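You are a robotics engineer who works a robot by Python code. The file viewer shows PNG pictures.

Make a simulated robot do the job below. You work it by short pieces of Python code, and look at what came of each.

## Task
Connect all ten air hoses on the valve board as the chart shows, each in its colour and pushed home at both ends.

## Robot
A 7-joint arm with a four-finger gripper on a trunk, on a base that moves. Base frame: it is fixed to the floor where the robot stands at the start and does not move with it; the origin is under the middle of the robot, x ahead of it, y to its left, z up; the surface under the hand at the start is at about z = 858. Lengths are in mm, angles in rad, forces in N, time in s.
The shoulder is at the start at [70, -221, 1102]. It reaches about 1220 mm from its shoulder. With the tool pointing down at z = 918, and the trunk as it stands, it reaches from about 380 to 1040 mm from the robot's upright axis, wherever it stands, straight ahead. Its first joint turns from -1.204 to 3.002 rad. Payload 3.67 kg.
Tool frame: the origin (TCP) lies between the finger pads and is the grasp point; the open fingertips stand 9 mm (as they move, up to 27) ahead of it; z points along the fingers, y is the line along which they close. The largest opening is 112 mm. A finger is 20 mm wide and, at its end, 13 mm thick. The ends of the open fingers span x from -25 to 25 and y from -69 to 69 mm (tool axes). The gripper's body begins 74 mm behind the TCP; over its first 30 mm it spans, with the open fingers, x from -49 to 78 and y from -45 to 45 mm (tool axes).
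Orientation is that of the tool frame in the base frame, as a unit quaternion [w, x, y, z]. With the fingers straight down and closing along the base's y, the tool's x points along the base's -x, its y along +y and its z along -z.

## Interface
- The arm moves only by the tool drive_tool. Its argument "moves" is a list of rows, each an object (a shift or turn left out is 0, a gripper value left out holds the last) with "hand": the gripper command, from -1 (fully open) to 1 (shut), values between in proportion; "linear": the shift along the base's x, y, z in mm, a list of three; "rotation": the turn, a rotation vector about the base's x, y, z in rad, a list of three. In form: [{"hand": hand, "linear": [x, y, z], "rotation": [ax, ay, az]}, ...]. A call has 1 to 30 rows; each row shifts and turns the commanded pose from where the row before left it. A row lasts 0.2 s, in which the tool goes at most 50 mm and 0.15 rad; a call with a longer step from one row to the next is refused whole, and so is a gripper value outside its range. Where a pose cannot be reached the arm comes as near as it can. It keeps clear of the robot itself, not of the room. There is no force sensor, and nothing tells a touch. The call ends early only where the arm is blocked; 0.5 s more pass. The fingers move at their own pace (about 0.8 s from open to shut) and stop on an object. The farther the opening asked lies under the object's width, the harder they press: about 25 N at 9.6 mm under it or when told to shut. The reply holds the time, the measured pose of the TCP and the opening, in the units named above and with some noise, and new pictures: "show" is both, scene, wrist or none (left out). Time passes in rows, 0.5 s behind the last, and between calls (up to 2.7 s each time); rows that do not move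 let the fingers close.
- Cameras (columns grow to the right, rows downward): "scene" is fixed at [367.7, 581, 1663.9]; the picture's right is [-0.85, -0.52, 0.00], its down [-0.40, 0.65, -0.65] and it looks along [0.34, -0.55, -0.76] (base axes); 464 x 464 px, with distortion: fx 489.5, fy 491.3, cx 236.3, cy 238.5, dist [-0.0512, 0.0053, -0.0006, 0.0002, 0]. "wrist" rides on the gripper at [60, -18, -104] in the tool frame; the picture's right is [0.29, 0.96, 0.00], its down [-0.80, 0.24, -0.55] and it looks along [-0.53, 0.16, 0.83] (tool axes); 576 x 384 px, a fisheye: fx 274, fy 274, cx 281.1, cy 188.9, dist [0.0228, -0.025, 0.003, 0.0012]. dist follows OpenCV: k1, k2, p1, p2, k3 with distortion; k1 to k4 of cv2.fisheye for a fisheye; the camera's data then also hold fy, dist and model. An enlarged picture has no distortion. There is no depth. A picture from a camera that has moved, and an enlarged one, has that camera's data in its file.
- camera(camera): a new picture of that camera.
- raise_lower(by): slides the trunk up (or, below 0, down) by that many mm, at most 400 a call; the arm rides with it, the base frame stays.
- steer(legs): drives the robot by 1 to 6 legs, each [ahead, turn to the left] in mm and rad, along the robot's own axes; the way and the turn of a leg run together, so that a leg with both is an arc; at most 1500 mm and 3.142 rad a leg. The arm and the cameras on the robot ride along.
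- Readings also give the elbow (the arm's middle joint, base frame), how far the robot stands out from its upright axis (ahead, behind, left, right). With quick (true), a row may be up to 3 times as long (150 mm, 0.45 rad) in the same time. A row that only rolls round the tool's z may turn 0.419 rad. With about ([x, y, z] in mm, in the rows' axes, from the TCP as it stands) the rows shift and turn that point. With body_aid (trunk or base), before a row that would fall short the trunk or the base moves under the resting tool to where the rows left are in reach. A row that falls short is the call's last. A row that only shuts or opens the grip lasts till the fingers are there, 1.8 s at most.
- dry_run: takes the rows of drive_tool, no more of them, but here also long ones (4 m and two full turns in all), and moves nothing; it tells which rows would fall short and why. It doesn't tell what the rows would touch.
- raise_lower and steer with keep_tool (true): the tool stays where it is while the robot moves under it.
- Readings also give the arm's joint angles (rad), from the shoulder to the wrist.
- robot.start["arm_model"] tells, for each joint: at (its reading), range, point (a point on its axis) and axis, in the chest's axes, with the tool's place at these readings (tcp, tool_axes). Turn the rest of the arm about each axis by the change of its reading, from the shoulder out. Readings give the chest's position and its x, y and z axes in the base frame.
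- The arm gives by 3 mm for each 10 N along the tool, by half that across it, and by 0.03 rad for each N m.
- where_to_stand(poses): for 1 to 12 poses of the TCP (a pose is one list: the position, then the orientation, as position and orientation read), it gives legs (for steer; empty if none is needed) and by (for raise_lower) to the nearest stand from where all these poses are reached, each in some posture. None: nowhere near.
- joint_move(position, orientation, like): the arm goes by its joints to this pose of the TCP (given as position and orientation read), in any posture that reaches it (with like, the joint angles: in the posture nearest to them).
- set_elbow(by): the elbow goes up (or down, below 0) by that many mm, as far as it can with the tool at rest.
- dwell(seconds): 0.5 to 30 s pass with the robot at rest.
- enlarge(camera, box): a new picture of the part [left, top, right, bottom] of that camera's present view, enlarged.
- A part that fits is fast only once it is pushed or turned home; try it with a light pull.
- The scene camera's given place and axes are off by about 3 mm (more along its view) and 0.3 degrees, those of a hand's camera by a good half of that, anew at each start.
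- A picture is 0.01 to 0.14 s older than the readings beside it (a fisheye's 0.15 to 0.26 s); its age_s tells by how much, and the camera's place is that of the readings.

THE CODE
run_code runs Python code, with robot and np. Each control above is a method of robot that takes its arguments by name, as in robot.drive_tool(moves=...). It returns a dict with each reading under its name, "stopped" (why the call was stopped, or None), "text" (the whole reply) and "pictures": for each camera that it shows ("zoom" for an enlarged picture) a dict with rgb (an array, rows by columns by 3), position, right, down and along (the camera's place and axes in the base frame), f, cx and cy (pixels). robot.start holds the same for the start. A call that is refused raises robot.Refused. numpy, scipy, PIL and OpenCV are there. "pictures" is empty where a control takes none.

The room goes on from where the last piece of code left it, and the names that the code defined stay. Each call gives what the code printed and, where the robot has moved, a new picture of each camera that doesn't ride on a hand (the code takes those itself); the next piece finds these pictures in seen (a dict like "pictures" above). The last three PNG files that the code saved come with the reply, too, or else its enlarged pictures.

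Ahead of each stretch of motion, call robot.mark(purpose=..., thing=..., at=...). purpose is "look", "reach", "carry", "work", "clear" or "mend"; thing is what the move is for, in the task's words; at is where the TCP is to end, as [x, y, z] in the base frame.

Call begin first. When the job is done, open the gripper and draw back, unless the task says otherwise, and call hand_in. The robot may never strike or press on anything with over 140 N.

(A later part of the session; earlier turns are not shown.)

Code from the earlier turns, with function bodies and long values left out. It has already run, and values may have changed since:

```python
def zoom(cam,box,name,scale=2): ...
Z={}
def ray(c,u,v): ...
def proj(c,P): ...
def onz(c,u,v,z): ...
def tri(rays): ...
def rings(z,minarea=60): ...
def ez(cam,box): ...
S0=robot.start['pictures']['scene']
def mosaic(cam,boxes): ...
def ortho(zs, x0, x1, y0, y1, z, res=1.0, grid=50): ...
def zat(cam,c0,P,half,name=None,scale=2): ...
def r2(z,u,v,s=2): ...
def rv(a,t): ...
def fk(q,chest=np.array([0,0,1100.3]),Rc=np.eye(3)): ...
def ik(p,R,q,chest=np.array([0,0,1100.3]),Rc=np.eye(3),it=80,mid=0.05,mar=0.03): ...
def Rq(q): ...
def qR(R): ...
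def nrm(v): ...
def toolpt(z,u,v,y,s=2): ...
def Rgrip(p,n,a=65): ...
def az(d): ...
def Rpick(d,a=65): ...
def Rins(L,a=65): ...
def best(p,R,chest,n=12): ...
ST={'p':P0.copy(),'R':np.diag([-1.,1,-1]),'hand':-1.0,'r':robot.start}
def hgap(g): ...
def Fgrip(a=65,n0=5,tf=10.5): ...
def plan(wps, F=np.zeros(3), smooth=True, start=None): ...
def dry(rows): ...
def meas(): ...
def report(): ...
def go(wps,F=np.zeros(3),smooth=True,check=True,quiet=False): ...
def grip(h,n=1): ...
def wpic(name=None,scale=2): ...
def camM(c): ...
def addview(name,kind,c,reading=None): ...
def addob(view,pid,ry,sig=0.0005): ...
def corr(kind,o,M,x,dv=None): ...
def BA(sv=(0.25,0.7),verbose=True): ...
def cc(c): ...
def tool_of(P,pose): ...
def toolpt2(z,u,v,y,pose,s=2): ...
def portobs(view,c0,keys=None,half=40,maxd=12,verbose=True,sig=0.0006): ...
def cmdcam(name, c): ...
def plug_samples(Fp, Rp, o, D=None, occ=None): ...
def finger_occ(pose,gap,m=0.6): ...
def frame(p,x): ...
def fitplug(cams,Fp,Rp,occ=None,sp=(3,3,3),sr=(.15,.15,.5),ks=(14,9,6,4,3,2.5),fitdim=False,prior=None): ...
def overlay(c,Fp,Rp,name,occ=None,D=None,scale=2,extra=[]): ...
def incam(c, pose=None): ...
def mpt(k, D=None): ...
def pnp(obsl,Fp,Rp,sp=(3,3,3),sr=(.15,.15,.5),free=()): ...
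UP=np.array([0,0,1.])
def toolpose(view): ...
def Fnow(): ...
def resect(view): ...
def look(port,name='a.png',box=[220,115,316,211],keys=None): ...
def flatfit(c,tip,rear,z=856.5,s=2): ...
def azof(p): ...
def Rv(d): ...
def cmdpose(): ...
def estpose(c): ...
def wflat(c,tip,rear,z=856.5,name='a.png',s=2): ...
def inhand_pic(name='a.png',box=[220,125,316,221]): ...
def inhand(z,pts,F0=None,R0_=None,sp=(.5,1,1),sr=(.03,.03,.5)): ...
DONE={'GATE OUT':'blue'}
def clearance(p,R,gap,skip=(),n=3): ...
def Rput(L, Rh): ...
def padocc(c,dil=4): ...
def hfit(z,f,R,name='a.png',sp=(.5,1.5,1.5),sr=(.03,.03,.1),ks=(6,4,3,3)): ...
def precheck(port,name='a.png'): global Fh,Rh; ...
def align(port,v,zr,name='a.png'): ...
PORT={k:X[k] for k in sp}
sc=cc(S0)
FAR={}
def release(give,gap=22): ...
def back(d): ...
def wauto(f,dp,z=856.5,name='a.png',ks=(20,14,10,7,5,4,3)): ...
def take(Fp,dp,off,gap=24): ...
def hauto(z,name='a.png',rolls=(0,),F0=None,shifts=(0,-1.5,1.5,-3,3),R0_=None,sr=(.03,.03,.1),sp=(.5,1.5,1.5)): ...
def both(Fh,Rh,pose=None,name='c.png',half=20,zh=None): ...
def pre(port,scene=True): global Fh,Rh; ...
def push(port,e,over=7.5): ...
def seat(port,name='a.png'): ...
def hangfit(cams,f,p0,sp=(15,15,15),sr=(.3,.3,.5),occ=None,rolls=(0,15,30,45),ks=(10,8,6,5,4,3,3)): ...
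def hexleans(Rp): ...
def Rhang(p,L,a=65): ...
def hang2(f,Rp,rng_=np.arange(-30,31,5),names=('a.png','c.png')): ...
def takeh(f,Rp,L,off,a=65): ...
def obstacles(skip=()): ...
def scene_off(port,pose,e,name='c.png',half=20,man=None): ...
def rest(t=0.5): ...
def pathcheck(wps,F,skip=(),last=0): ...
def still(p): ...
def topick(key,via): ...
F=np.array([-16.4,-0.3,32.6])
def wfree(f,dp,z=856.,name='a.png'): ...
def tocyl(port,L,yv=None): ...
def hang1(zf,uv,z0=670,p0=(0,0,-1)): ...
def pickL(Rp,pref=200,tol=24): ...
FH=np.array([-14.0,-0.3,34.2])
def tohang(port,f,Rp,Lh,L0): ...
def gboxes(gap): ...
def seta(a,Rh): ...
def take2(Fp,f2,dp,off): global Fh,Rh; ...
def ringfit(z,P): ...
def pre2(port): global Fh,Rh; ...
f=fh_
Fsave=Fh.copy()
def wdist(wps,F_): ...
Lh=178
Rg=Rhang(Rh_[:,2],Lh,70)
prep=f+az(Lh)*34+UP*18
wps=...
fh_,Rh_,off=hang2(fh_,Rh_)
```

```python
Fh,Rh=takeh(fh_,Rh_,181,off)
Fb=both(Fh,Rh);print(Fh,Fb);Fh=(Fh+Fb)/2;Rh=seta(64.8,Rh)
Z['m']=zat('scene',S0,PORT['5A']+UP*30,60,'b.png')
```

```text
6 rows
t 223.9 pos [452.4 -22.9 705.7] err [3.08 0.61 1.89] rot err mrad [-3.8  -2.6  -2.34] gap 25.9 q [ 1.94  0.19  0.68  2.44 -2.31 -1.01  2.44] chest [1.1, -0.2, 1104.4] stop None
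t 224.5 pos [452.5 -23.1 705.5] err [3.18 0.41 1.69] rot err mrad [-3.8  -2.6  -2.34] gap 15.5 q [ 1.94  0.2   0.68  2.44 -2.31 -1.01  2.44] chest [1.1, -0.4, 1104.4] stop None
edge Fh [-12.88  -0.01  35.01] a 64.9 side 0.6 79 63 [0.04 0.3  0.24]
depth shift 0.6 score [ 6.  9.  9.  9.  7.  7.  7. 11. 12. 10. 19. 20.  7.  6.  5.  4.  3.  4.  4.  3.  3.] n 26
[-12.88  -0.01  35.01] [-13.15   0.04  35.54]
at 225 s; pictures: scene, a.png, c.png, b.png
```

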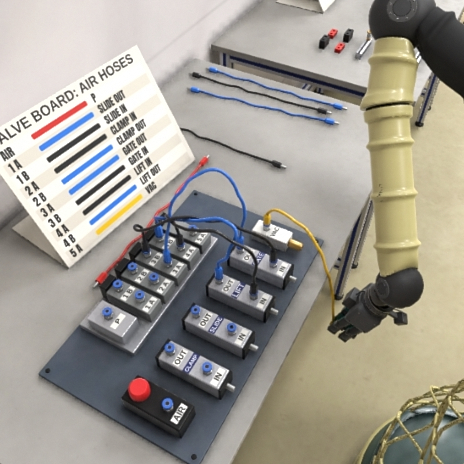

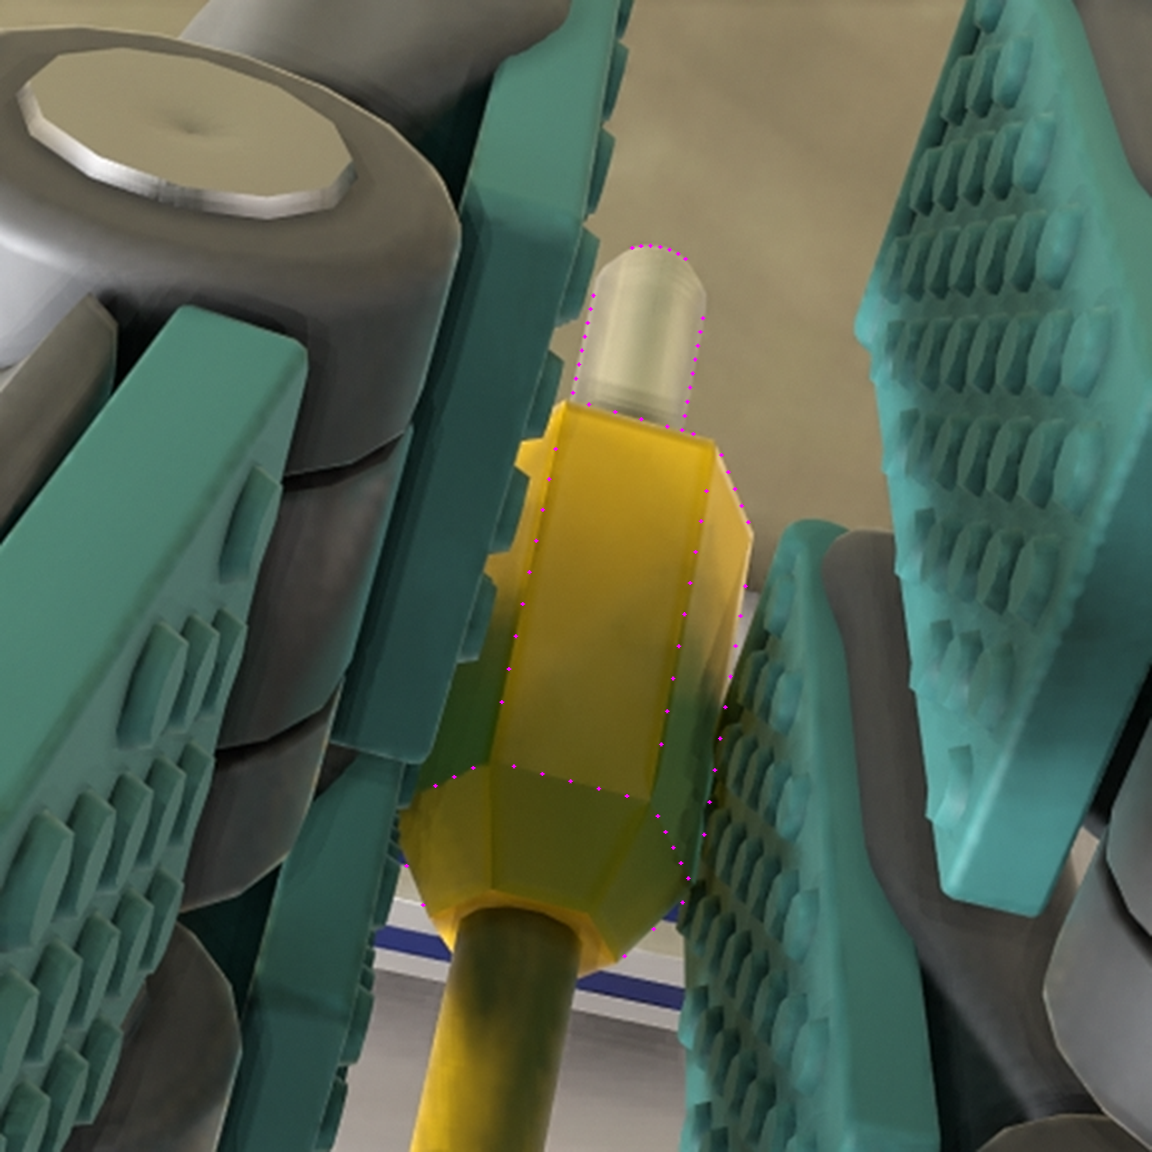

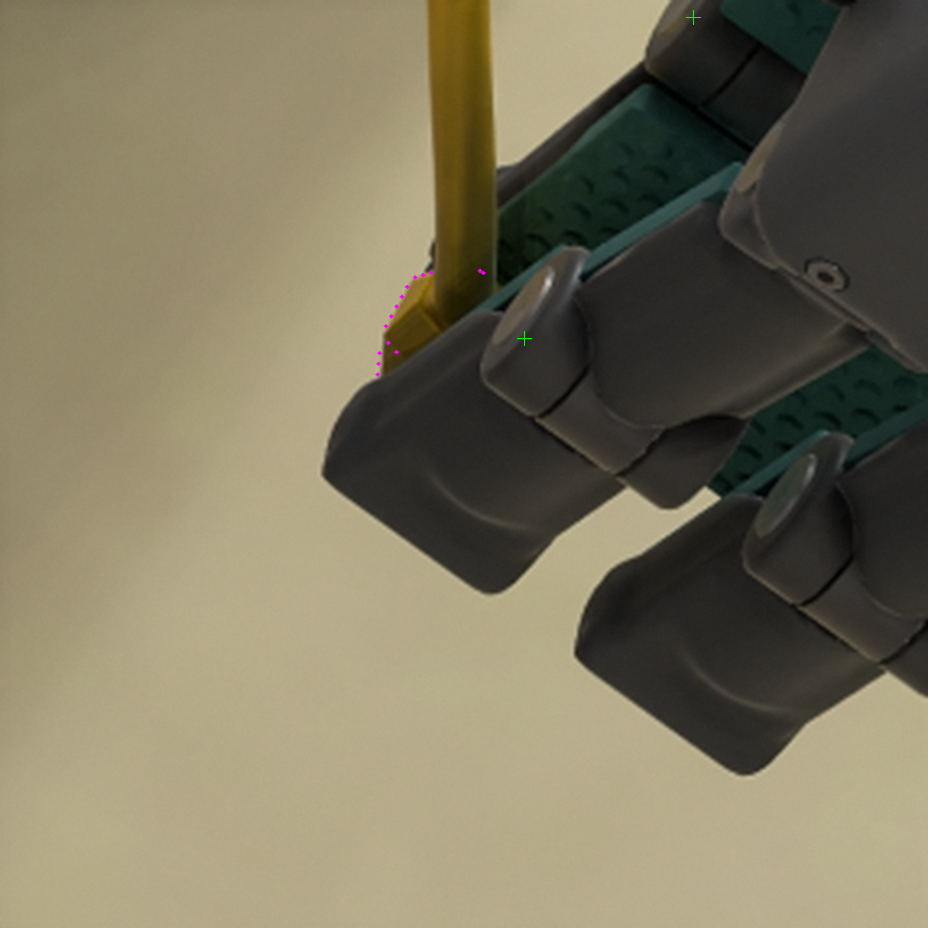

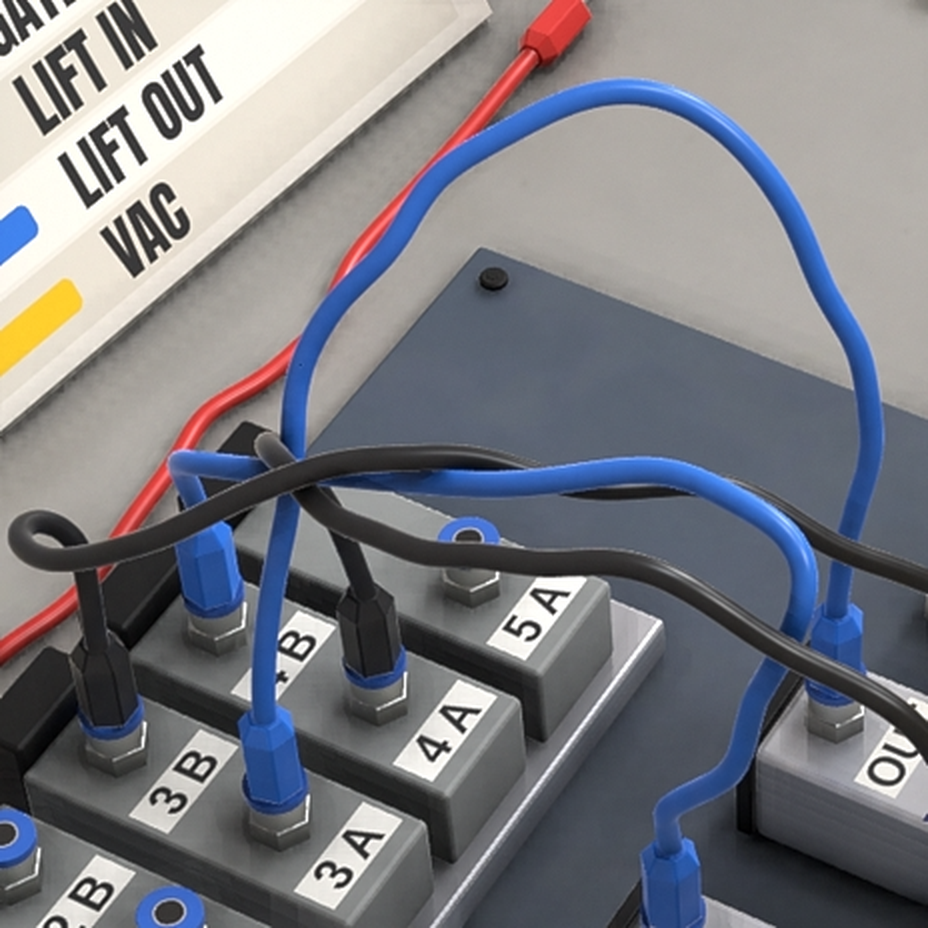

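```python
P=PORT['5A'];f=Fnow()
for L in (-45,-55,-65,-75): R=Rput(L,Rh);print(L,clearance(P-R@Fh,R,15.5,['5A']),clearance(P-R@Fh,R,23,['5A']))
L=-58;R=Rput(L,Rh)
wps=[(f+[-10,5,80],Rins(-172,81),None,35),([468,-10,900],Rins(-140,84)),([540,-80,1030],Rins(-112,76)),([680,-125,1050],Rput(-78,Rh)),([790,-20,1030],R),(P+[3,-8,70],R),(P+UP*23,None,None,20),still(P+UP*23)]
print(wdist(wps,Fh));pathcheck(wps,Fh,['5A'])
```

```text
-45 [(('tip', '4A plug'), 21.3), (('tip', 'solenoid'), 27.2), (('knuckle', 'solenoid'), 38.8)] [(('tip', '4A plug'), 20.2), (('tip', 'solenoid'), 24.6), (('knuckle', '4B plug'), 37.8)]
-55 [(('tip', '4A plug'), 24.5), (('tip', 'solenoid'), 31.1), (('knuckle', 'solenoid'), 42.4)] [(('tip', '4A plug'), 24.4), (('tip', 'solenoid'), 27.7), (('knuckle', 'solenoid'), 40.8)]
-65 [(('tip', '4A plug'), 28.0), (('tip', 'solenoid'), 36.7), (('knuckle', '4B plug'), 47.4)] [(('tip', '4A plug'), 28.0), (('tip', 'solenoid'), 33.0), (('knuckle', '4B plug'), 45.1)]
-75 [(('tip', '4A plug'), 30.5), (('tip', 'solenoid'), 43.2), (('knuckle', '4B plug'), 51.8)] [(('tip', '4A plug'), 30.5), (('tip', 'solenoid'), 39.4), (('knuckle', '4B plug'), 50.1)]
[411 410 406 404 403 401 400 402 407 414 420 430 443 460 481 511 545 581 619 657 693 729 767 797 807 809 808 806 805 804 804 804]
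31 rows; [('4A plug', (29.7, 'tip', 29)), ('edge', (32.2, 'tip', 7))] ; every row is in reach
at 225 s; pictures: scene
```

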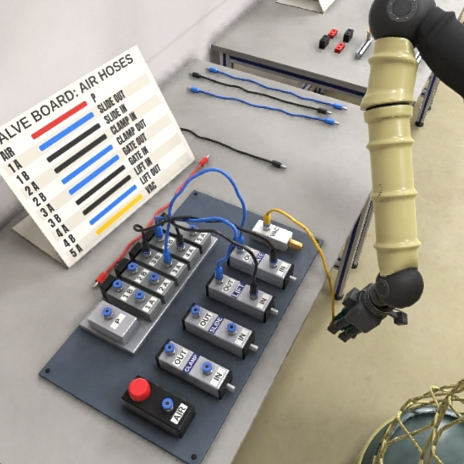

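```python
robot.mark(purpose='carry',thing='yellow hose to 5A',at=(P-R@Fh).tolist())
go(wps,Fh);e,ej,pose=pre2('5A')
```

```text
31 rows
t 231.1 pos [804.2  41.1 969.9] err [3.18 1.44 0.32] rot err mrad [-0.76  0.66  2.69] gap 15.5 q [ 1.89  0.41  1.19  1.41 -0.81 -1.25 -1.32] chest [1.1, -0.4, 1104.9] stop None
V33 ['1B']
edge Fh [-13.16  -0.03  35.6 ] a 64.6 side 0.5 69 61 [0.05 0.3  0.25]
edge Fh [-13.19  -0.02  35.65] a 64.6 side 0.5 70 63 [0.05 0.29 0.24]
wrist depth vs prior 0.4
ring [-3.05  2.94] 40 [-0.12 -0.28]
tip-port [ 3.1  -0.42  7.05]
off cmd [ 3.3  -0.47 -1.1 ] axis [-0.01 -0.01 -1.  ]
scene shift px [-1.  8.] score 7.7 vs 4.9 n 85 ring [1.02 2.91] 39 joint e [ 2.95 -0.16  6.78] scene resid [-0.13 -0.12  0.01]
at 231 s; pictures: scene, a.png, c.png
```

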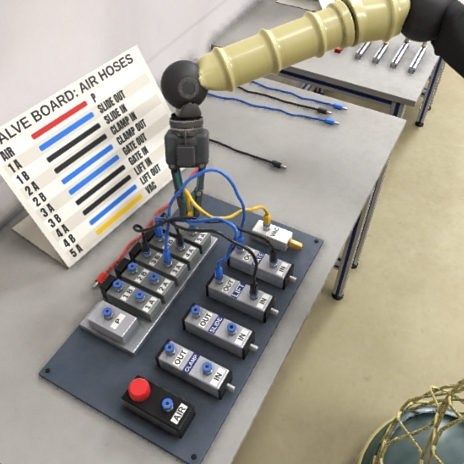

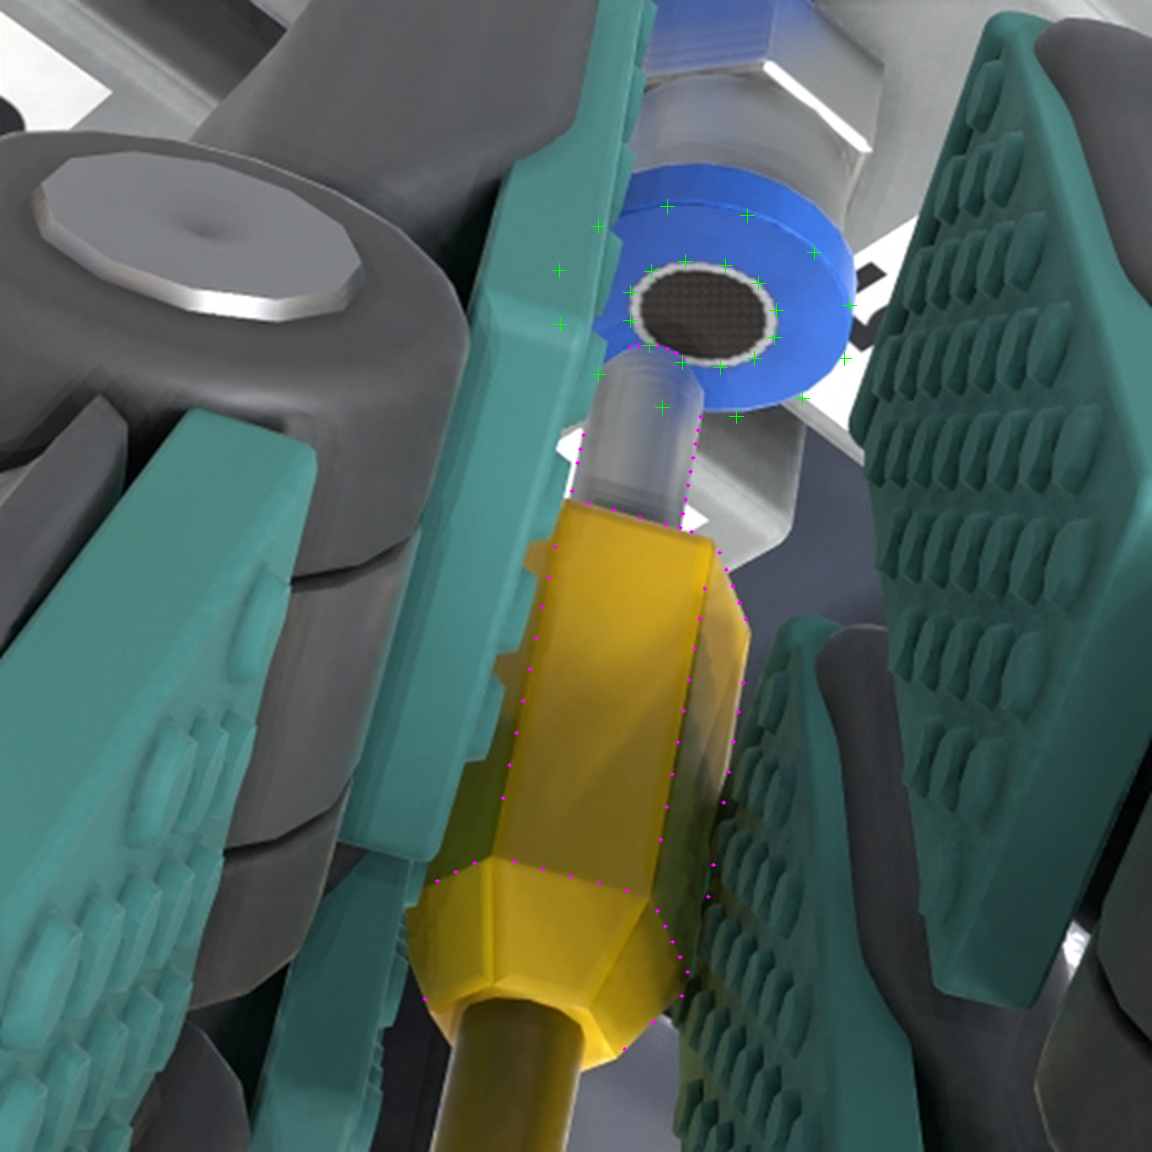

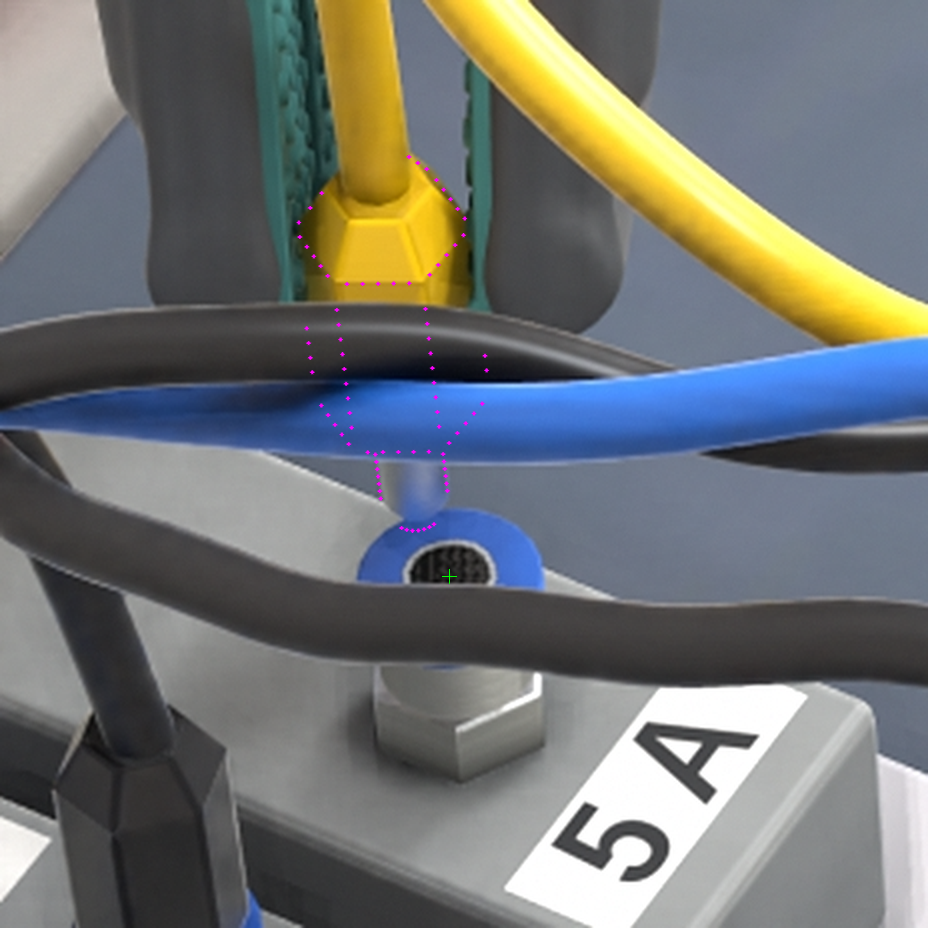

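```python
Fh=Fh+pose[1].T@(ej-e); push('5A',ej); give=seat('5A')
Z['m']=zat('scene',S0,PORT['5A']+UP*50,55,'b.png')
```

```text
11 rows
t 233.4 pos [801.2  39.7 946.8] err [ 3.13 -0.12  6.21] rot err mrad [10.26 -2.71 -2.04] gap 15.5 q [ 1.87  0.41  1.18  1.44 -0.81 -1.21 -1.33] chest [-0.8, -0.6, 1105.8] stop None
edge Fh [-13.14  -0.32  35.06] a 64.9 side -0.5 60 45 [0.06 0.31 0.26]
give [2.21 0.21 5.31] port in tool [-12.34  -0.18  34.47] gap by ray 0.53 Fh [-13.26  -0.05  35.84] true [-12.6   -0.44  34.01]
at 233 s; pictures: scene, a.png, b.png
```

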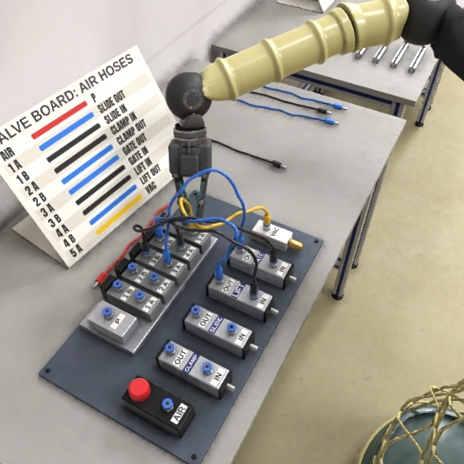

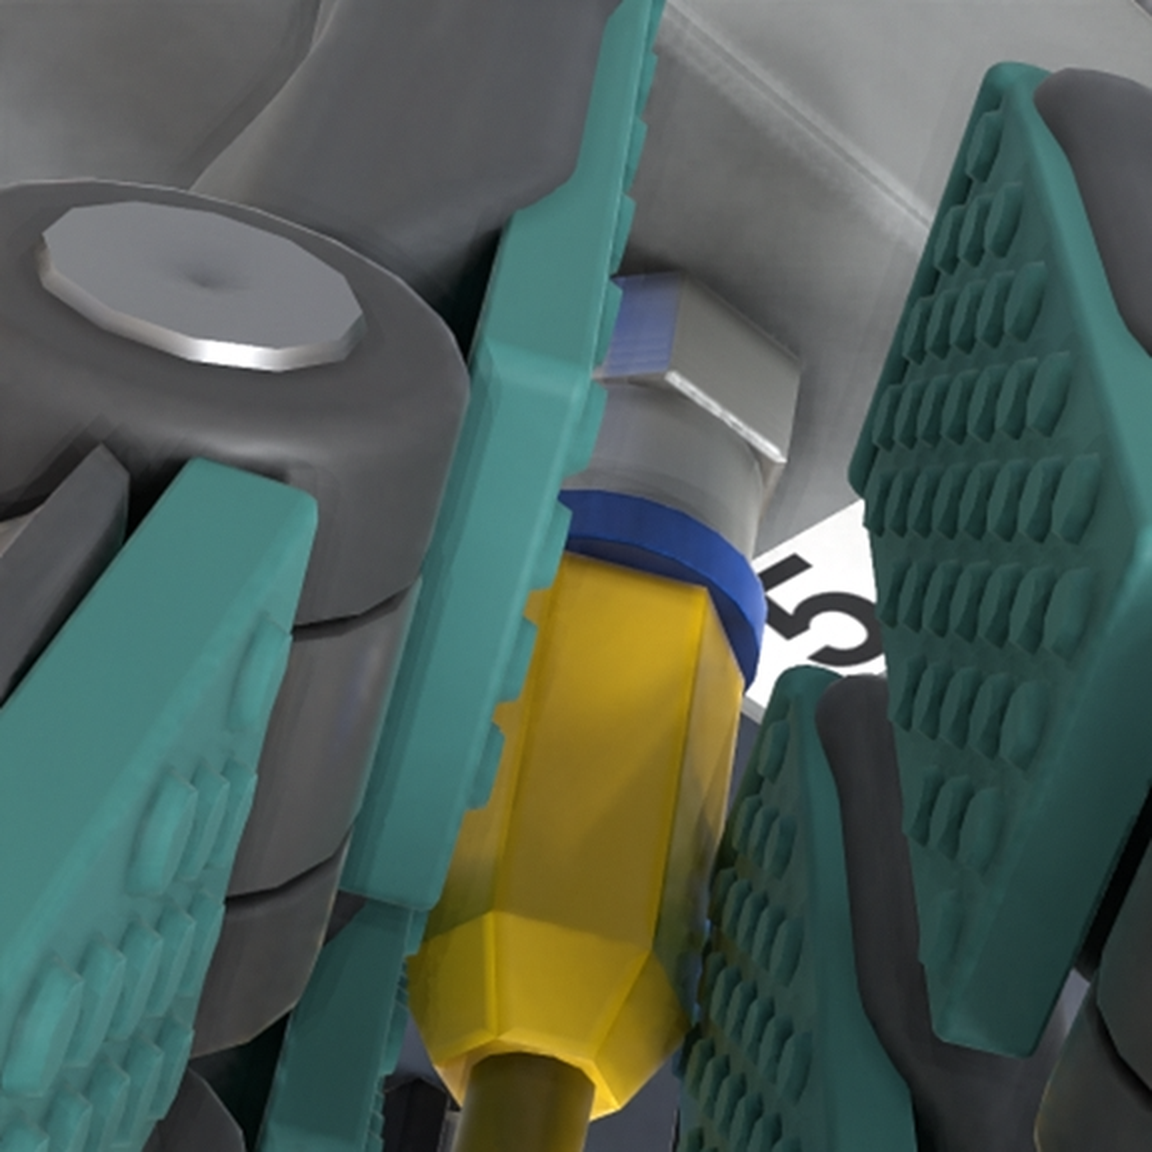

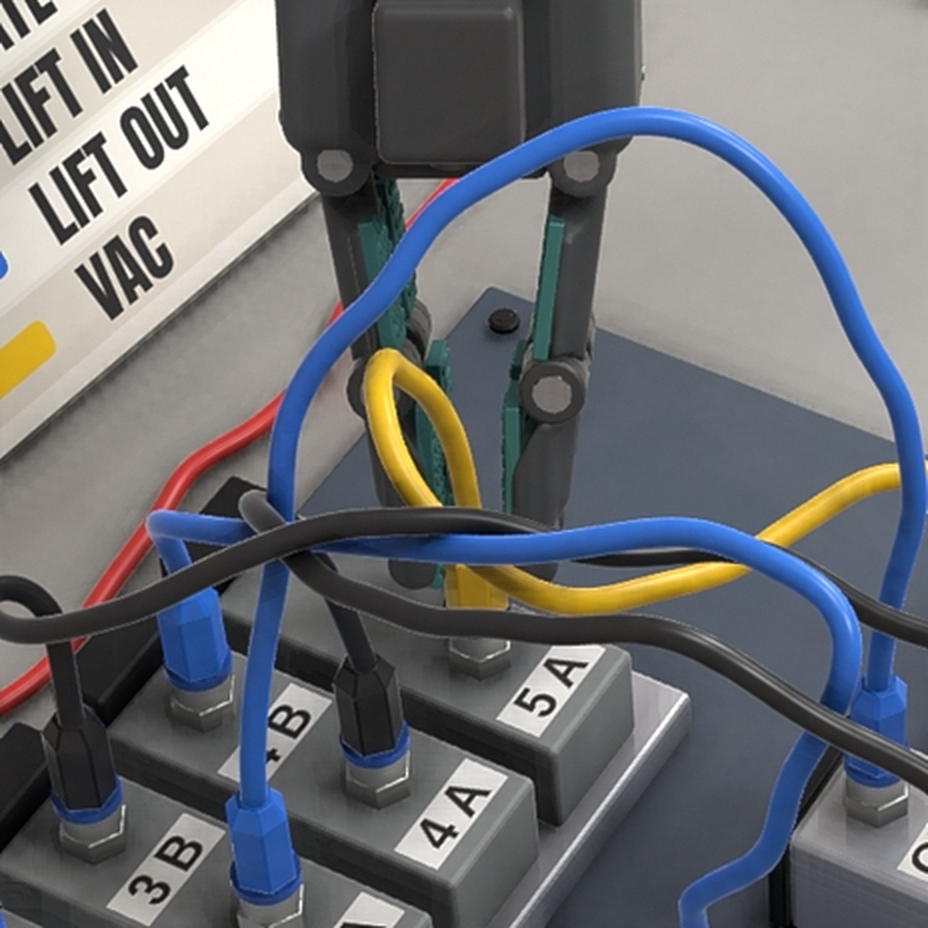

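```python
DONE['5A']='yellow';Fsave=Fh.copy();print(FAR)
Fh=F.copy();key='blue430';f,dp=FAR[key]
via=[(back(45),None,None,20),([845,-70,1010],Rins(-32,80),hgap(24)),([925,-240,1020],Rins(-5,114))]
wps=topick(key,via);pathcheck(wps,F,['5A']);Fh=Fsave
Z['m']=zat('scene',S0,np.array([1000,-450,856.]),95,'b.png')
```

```text
{'blue550': (array([1150.45, -545.59,  856.5 ]), np.float64(4.147985265705118)), 'black500': (array([1178.53, -495.3 ,  856.5 ]), np.float64(5.587559908248352)), 'blue430': (array([1136.82, -426.02,  856.5 ]), np.float64(9.08556042461278)), 'blue400': (array([1066.52, -393.03,  856.5 ]), np.float64(3.818915959018428)), 'black360': (array([1166.54, -355.63,  856.49]), np.float64(2.7409701694881607)), 'black250': (array([1178.73, -260.17,  856.46]), np.float64(1.9458724397780054)), 'black320': (array([1184.14, -321.02,  856.48]), np.float64(3.81325246440249)), 'yellow': (array([1095.39, -296.42,  856.43]), np.float64(-1.6631930461699063))}
28 rows; [('4A plug', (25.4, 'tip', 1)), ('solenoid', (34.9, 'tip', 1))] ; every row is in reach
at 233 s; pictures: scene, b.png
```

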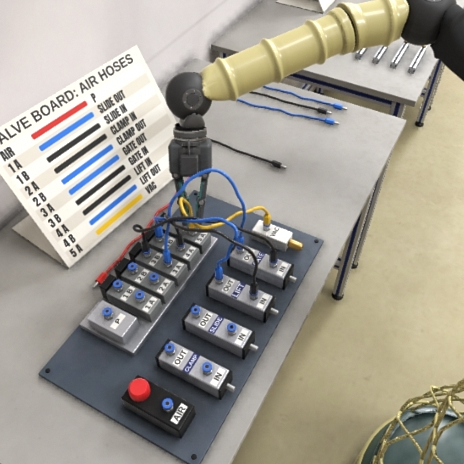

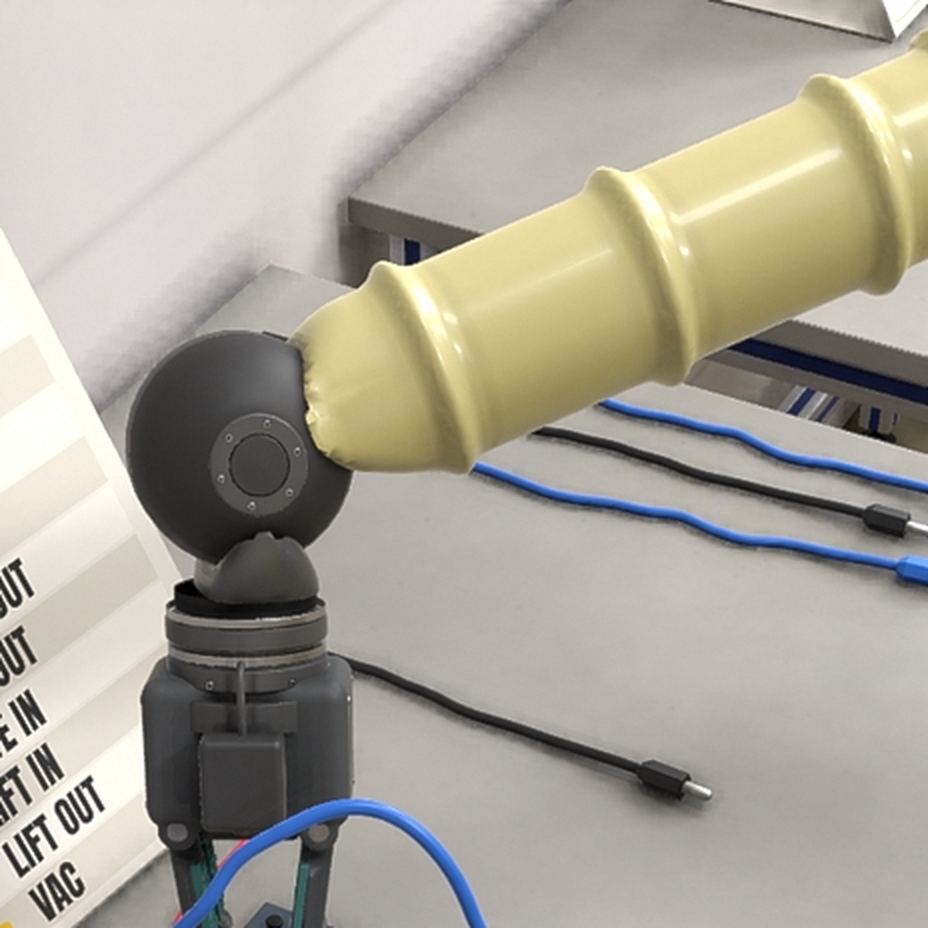

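```python
for k,uv in (('blue430',(334,122)),('black500',(329,111)),('blue550',(342,107)),('black250',(281,164))):
    o,d=ray(sc,*uv);q=o+d*(856-o[2])/d[2];print(k,q,np.linalg.norm(q-FAR[k][0]))
robot.mark(purpose='clear',thing='yellow hose at 5A',at=(ST['p']-ST['R'][:,2]*45).tolist())
release(6.2,23);Fh=F.copy();via[0]=(back(45),None,None,20)
robot.mark(purpose='reach',thing='blue hose for SLIDE OUT - 1A',at=(f-Rpick(dp)@F).tolist())
go(topick(key,via),F);Fp,dp,off,f2=wfree(f,dp)
```

```text
blue430 [ 714.54 -499.94  856.  ] 428.7053965755394
black500 [ 747.22 -539.24  856.  ] 433.5466975250575
blue550 [ 723.91 -576.39  856.  ] 427.6519291822735
black250 [ 756.25 -271.32  856.  ] 422.6215618220362
t 234.5 pos [799.7  39.4 945. ] err [ 1.63 -0.42 -0.29] rot err mrad [-0.36  3.17 -1.46] gap 22.8 q [ 1.88  0.41  1.17  1.44 -0.81 -1.21 -1.32] chest [-0.3, -0.8, 1105.6] stop None
28 rows
t 240.4 pos [1110.7 -431.6  899.8] err [ 1.16 -1.72  0.16] rot err mrad [-1.93  3.93  4.14] gap 22.8 q [ 1.65  0.79  1.17  1.13 -2.04 -0.2  -2.42] chest [0.8, -2.1, 1106.0] stop None
F [1135.43 -427.9   855.9 ] vs [-1.39 -1.89 -0.59] az 9.222878188759022 95 75 in tool [-29.32   1.12  41.5 ] pose off [ 0.96 -0.95  0.46]
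free depth [1136.77 -427.95  854.1 ] 85
at 240 s; pictures: scene, b.png, a.png
```

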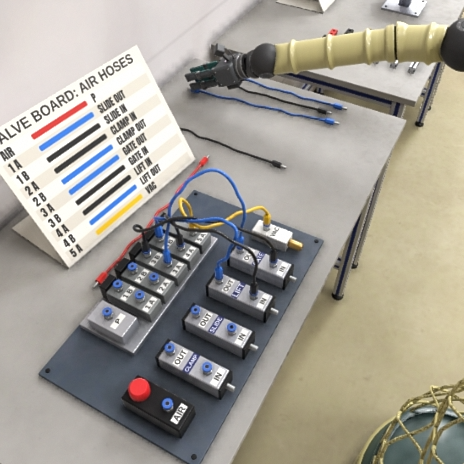

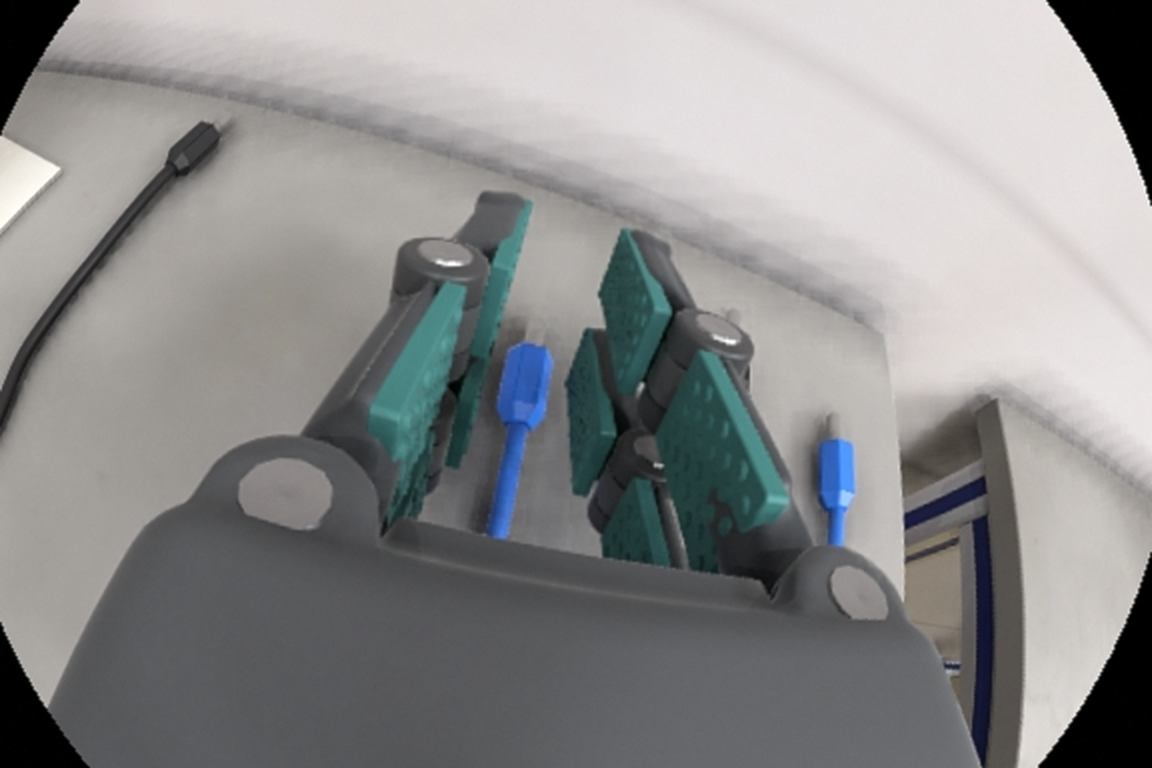

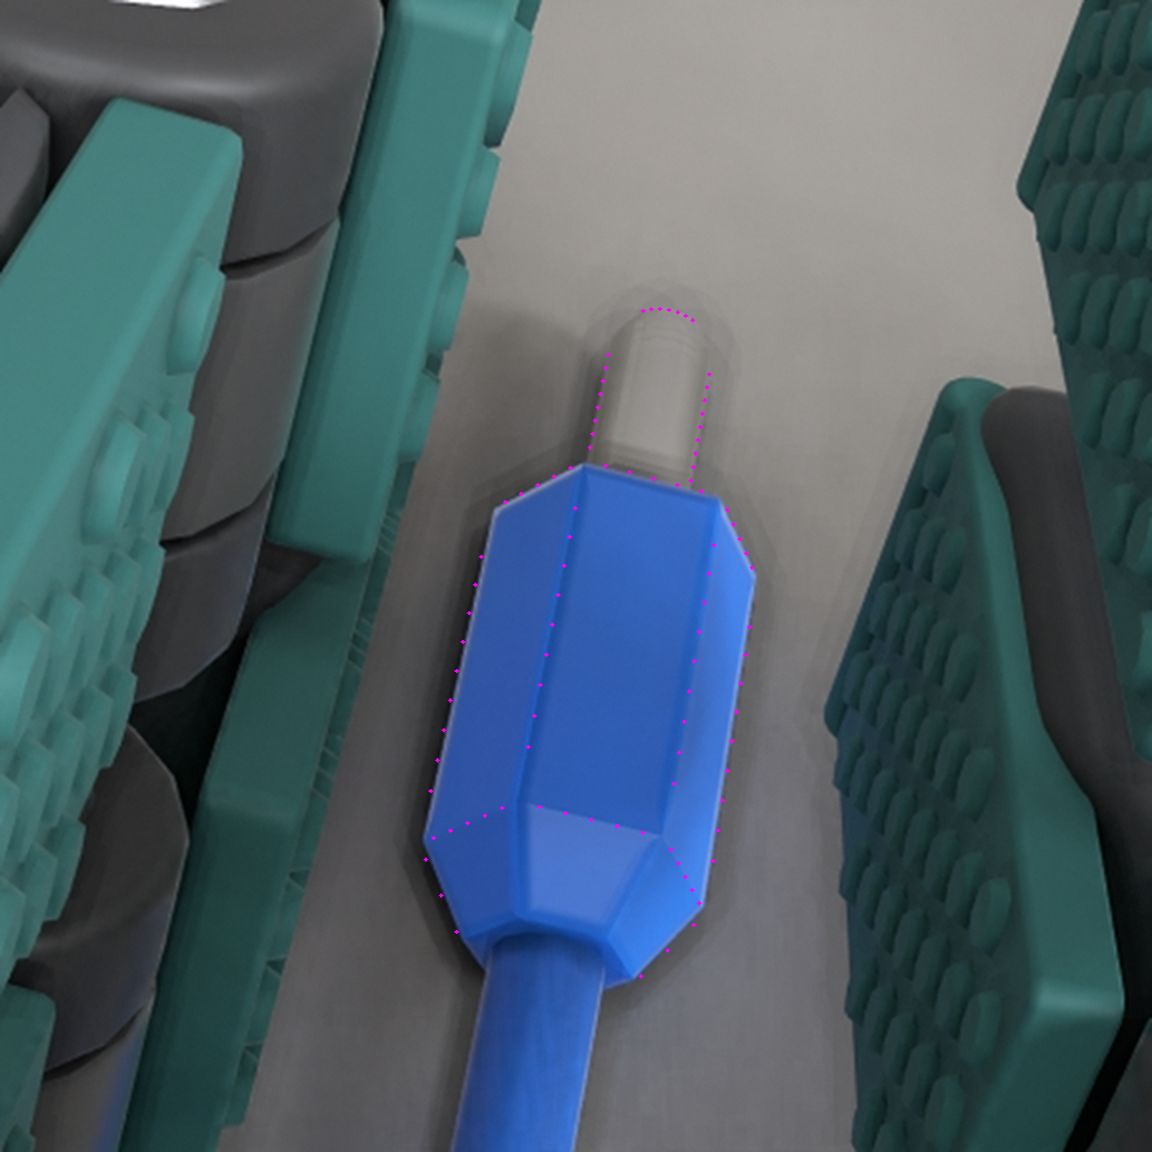

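```python
take2(Fp,f2,dp,off)
port='SLIDE OUT';P=PORT[port]
for L in (30,45,55,65): R=Rput(L,Rh);print(L,clearance(P-R@Fh,R,23,[port]))
wps=tocyl(port,50);pathcheck(wps,Fh,[port]);print([np.round(w[0]) for w in wps])
```

```text
5 rows
t 241.6 pos [1115.2 -430.3  884.1] err [2.47 0.6  0.73] rot err mrad [-1.94  3.93  1.75] gap 22.8 q [ 1.63  0.77  1.17  1.1  -2.05 -0.18 -2.4 ] chest [0.6, -1.8, 1106.0] stop None
t 242.1 pos [1115.3 -431.2  883.6] err [ 2.57 -0.3   0.23] rot err mrad [0.81 4.15 1.14] gap 15.3 q [ 1.63  0.77  1.16  1.1  -2.05 -0.18 -2.41] chest [0.7, -2.0, 1106.0] stop None
edge Fh [-16.16  -0.07  32.44] a 65.2 side 0.6 76 57 [0.05 0.32 0.25]
[-16.51   0.    33.08]
30 [(('knuckle', '2A'), 36.0), (('prox', '2A'), 41.1), (('tip', '1A'), 41.9)]
45 [(('knuckle', 'CLAMP OUT'), 31.5), (('tip', 'CLAMP OUT'), 31.7), (('knuckle', '1A'), 35.3)]
55 [(('tip', 'CLAMP OUT'), 25.8), (('knuckle', 'CLAMP OUT'), 26.3), (('knuckle', '1A'), 36.8)]
65 [(('tip', 'CLAMP OUT'), 22.9), (('knuckle', 'CLAMP OUT'), 25.1), (('prox', 'CLAMP OUT'), 40.7)]
42 rows; [('CLAMP OUT', (37.0, 'tip', 42))] ; every row is in reach
[array([1127., -427.,  904.]), array([ 985., -417., 1100.]), array([ 790, -320, 1185]), array([ 590, -110, 1175]), array([ 557.,  190., 1080.]), array([ 587.,  212., 1000.]), array([671., 215., 960.]), array([674., 215., 935.]), array([674., 215., 935.])]
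at 242 s; pictures: scene, 827_zoom.png
```

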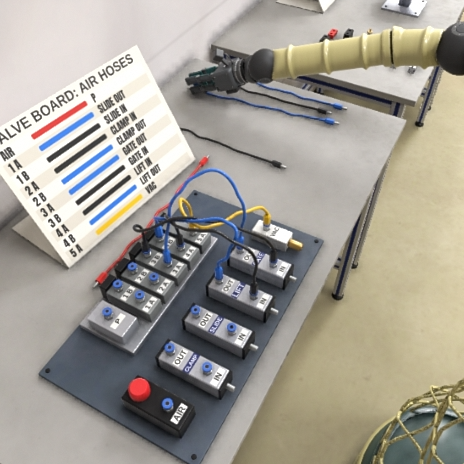

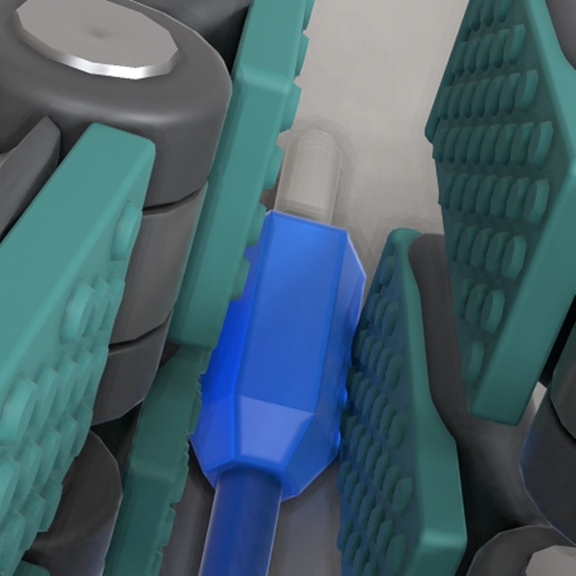

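```python
L0=36;wps=tocyl(port,L0);pathcheck(wps,Fh,[port])
robot.mark(purpose='carry',thing='blue hose to SLIDE OUT',at=(P-Rput(L0,Rh)@Fh).tolist())
go(wps,Fh);e,ej,pose=pre2(port)
```

```text
42 rows; [] ; every row is in reach
42 rows
t 251.3 pos [699.9 230.8 959.1] err [ 2.   -1.24  0.79] rot err mrad [6.34 0.55 1.67] gap 15.3 q [ 1.96 -0.13  1.1   1.19 -0.79 -1.65 -2.66] chest [-0.5, 0.0, 1107.1] stop None
V35 ['1A', '2B', '2A', 'CLAMP OUT', 'CLAMP IN', 'AIR']
edge Fh [-16.    -0.03  32.52] a 64.0 side 0.3 74 59 [0.05 0.28 0.22]
edge Fh [-16.04  -0.02  32.59] a 63.9 side 0.3 74 59 [0.04 0.29 0.22]
wrist depth vs prior -0.7
ring [-0.41 -0.36] 31 [0.08 0.02]
tip-port [ 2.28 -1.38  7.65]
off cmd [ 1.97 -1.7  -0.67] axis [ 0.  0. -1.]
scene shift px [-2.  2.] score 13.5 vs 4.0 n 41 ring [0.79 1.09] 57 joint e [ 2.4  -1.23  7.79] scene resid [ 0.02 -0.12  0.07]
at 254 s; pictures: scene, a.png, c.png
```

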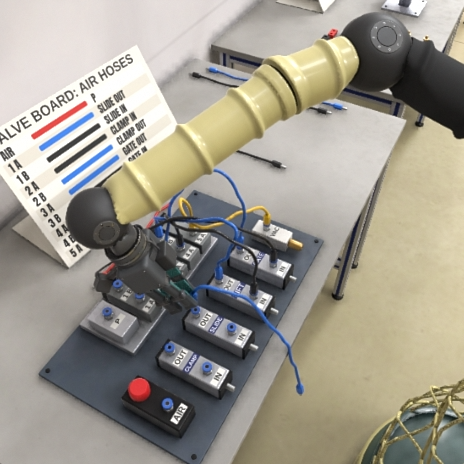

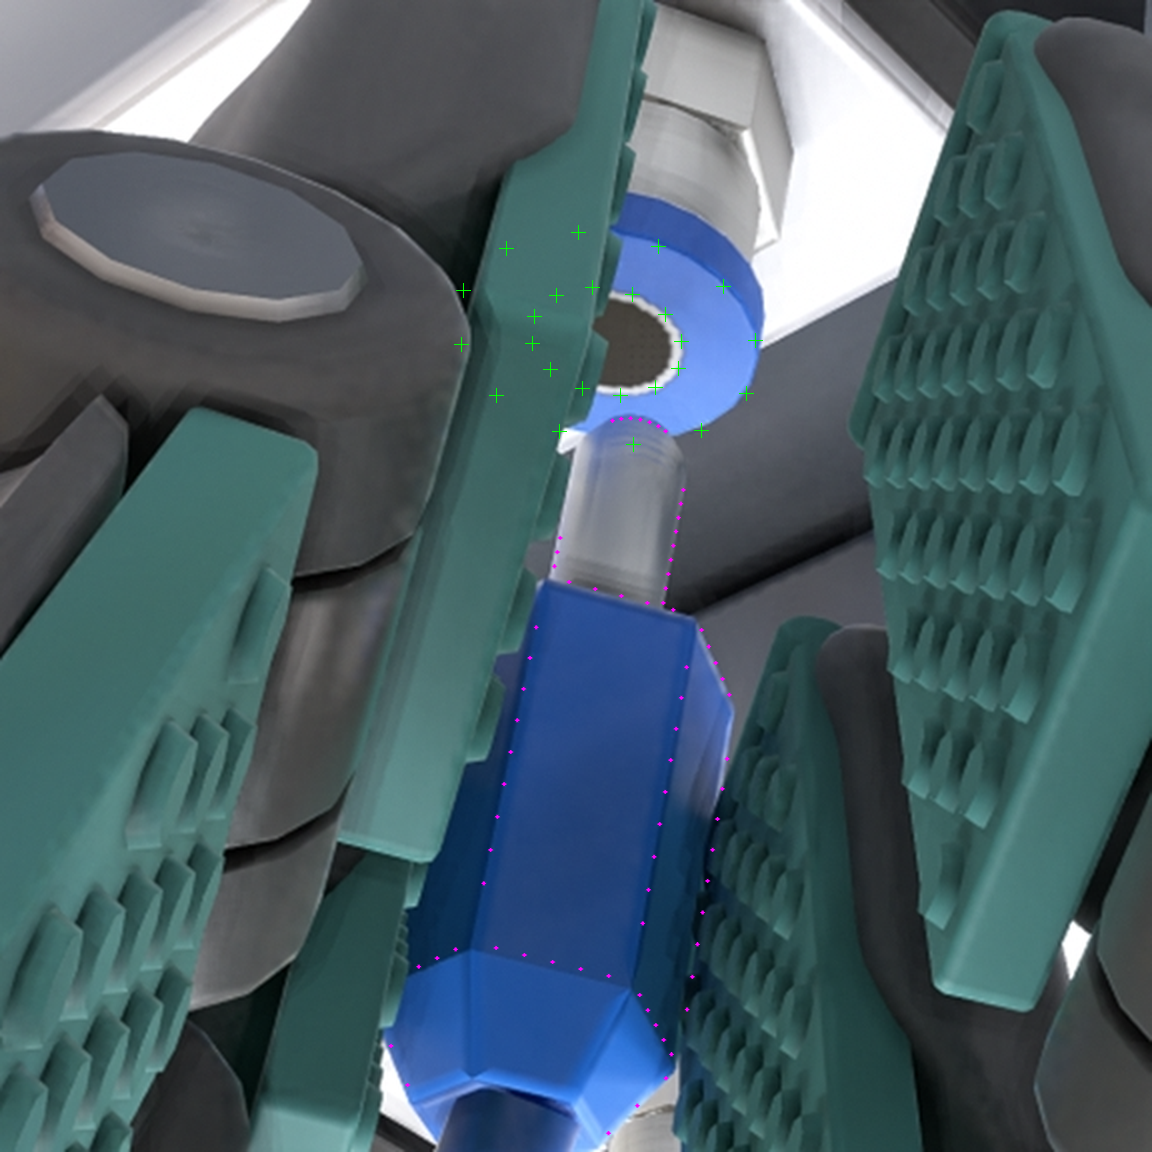

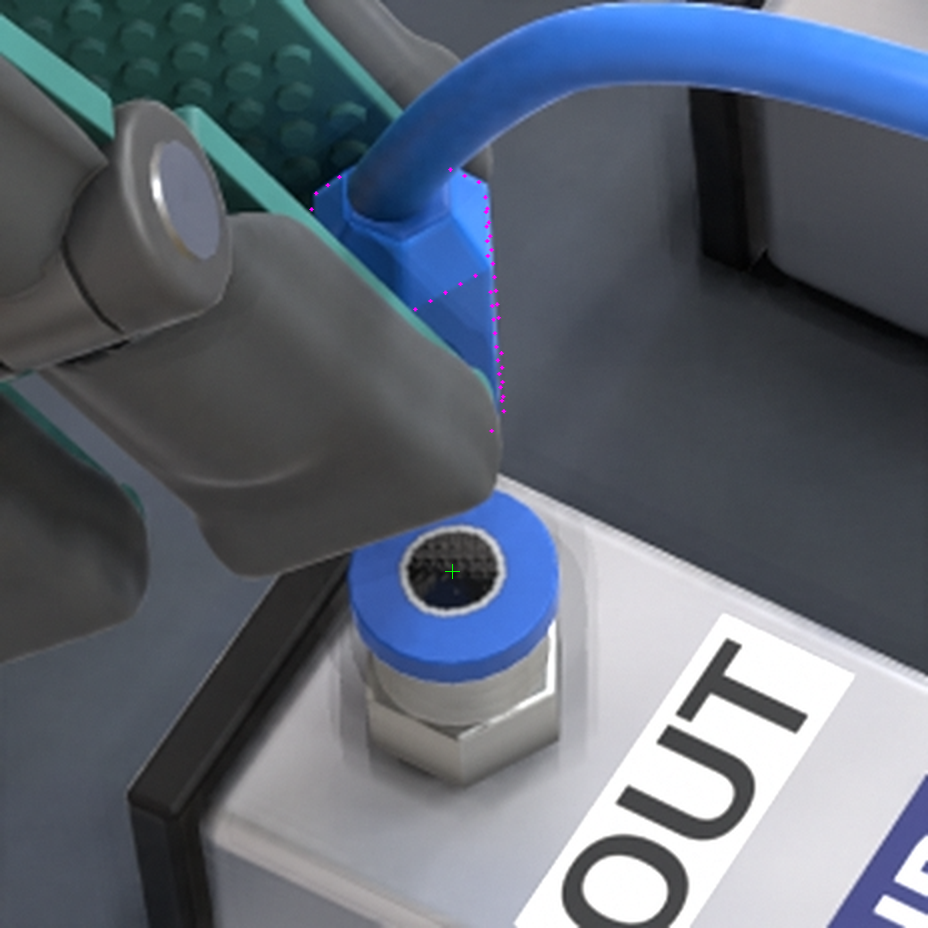

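```python
Fh=Fh+pose[1].T@(ej-e); push(port,ej); give=seat(port)
def findhang(u,v,half=39):
    o,d=ray(sc,u,v); Z['f']=zat('scene',S0,o+d*1100,half,'c.png')
findhang(299,387)
```

```text
11 rows
t 255.8 pos [697.6 233.5 935.9] err [2.1  0.23 7.58] rot err mrad [-6.46 13.27  0.99] gap 15.3 q [ 1.93 -0.14  1.08  1.18 -0.79 -1.65 -2.67] chest [-0.4, 0.3, 1106.3] stop None
edge Fh [-15.86  -0.21  32.24] a 64.1 side -0.2 65 38 [0.07 0.36 0.28]
give [ 2.08 -1.58  5.82] port in tool [-16.    -0.07  32.12] gap by ray -0.23 Fh [-16.08  -0.04  32.67] true [-15.91  -0.2   32.33]
at 256 s; pictures: scene, a.png, c.png
```

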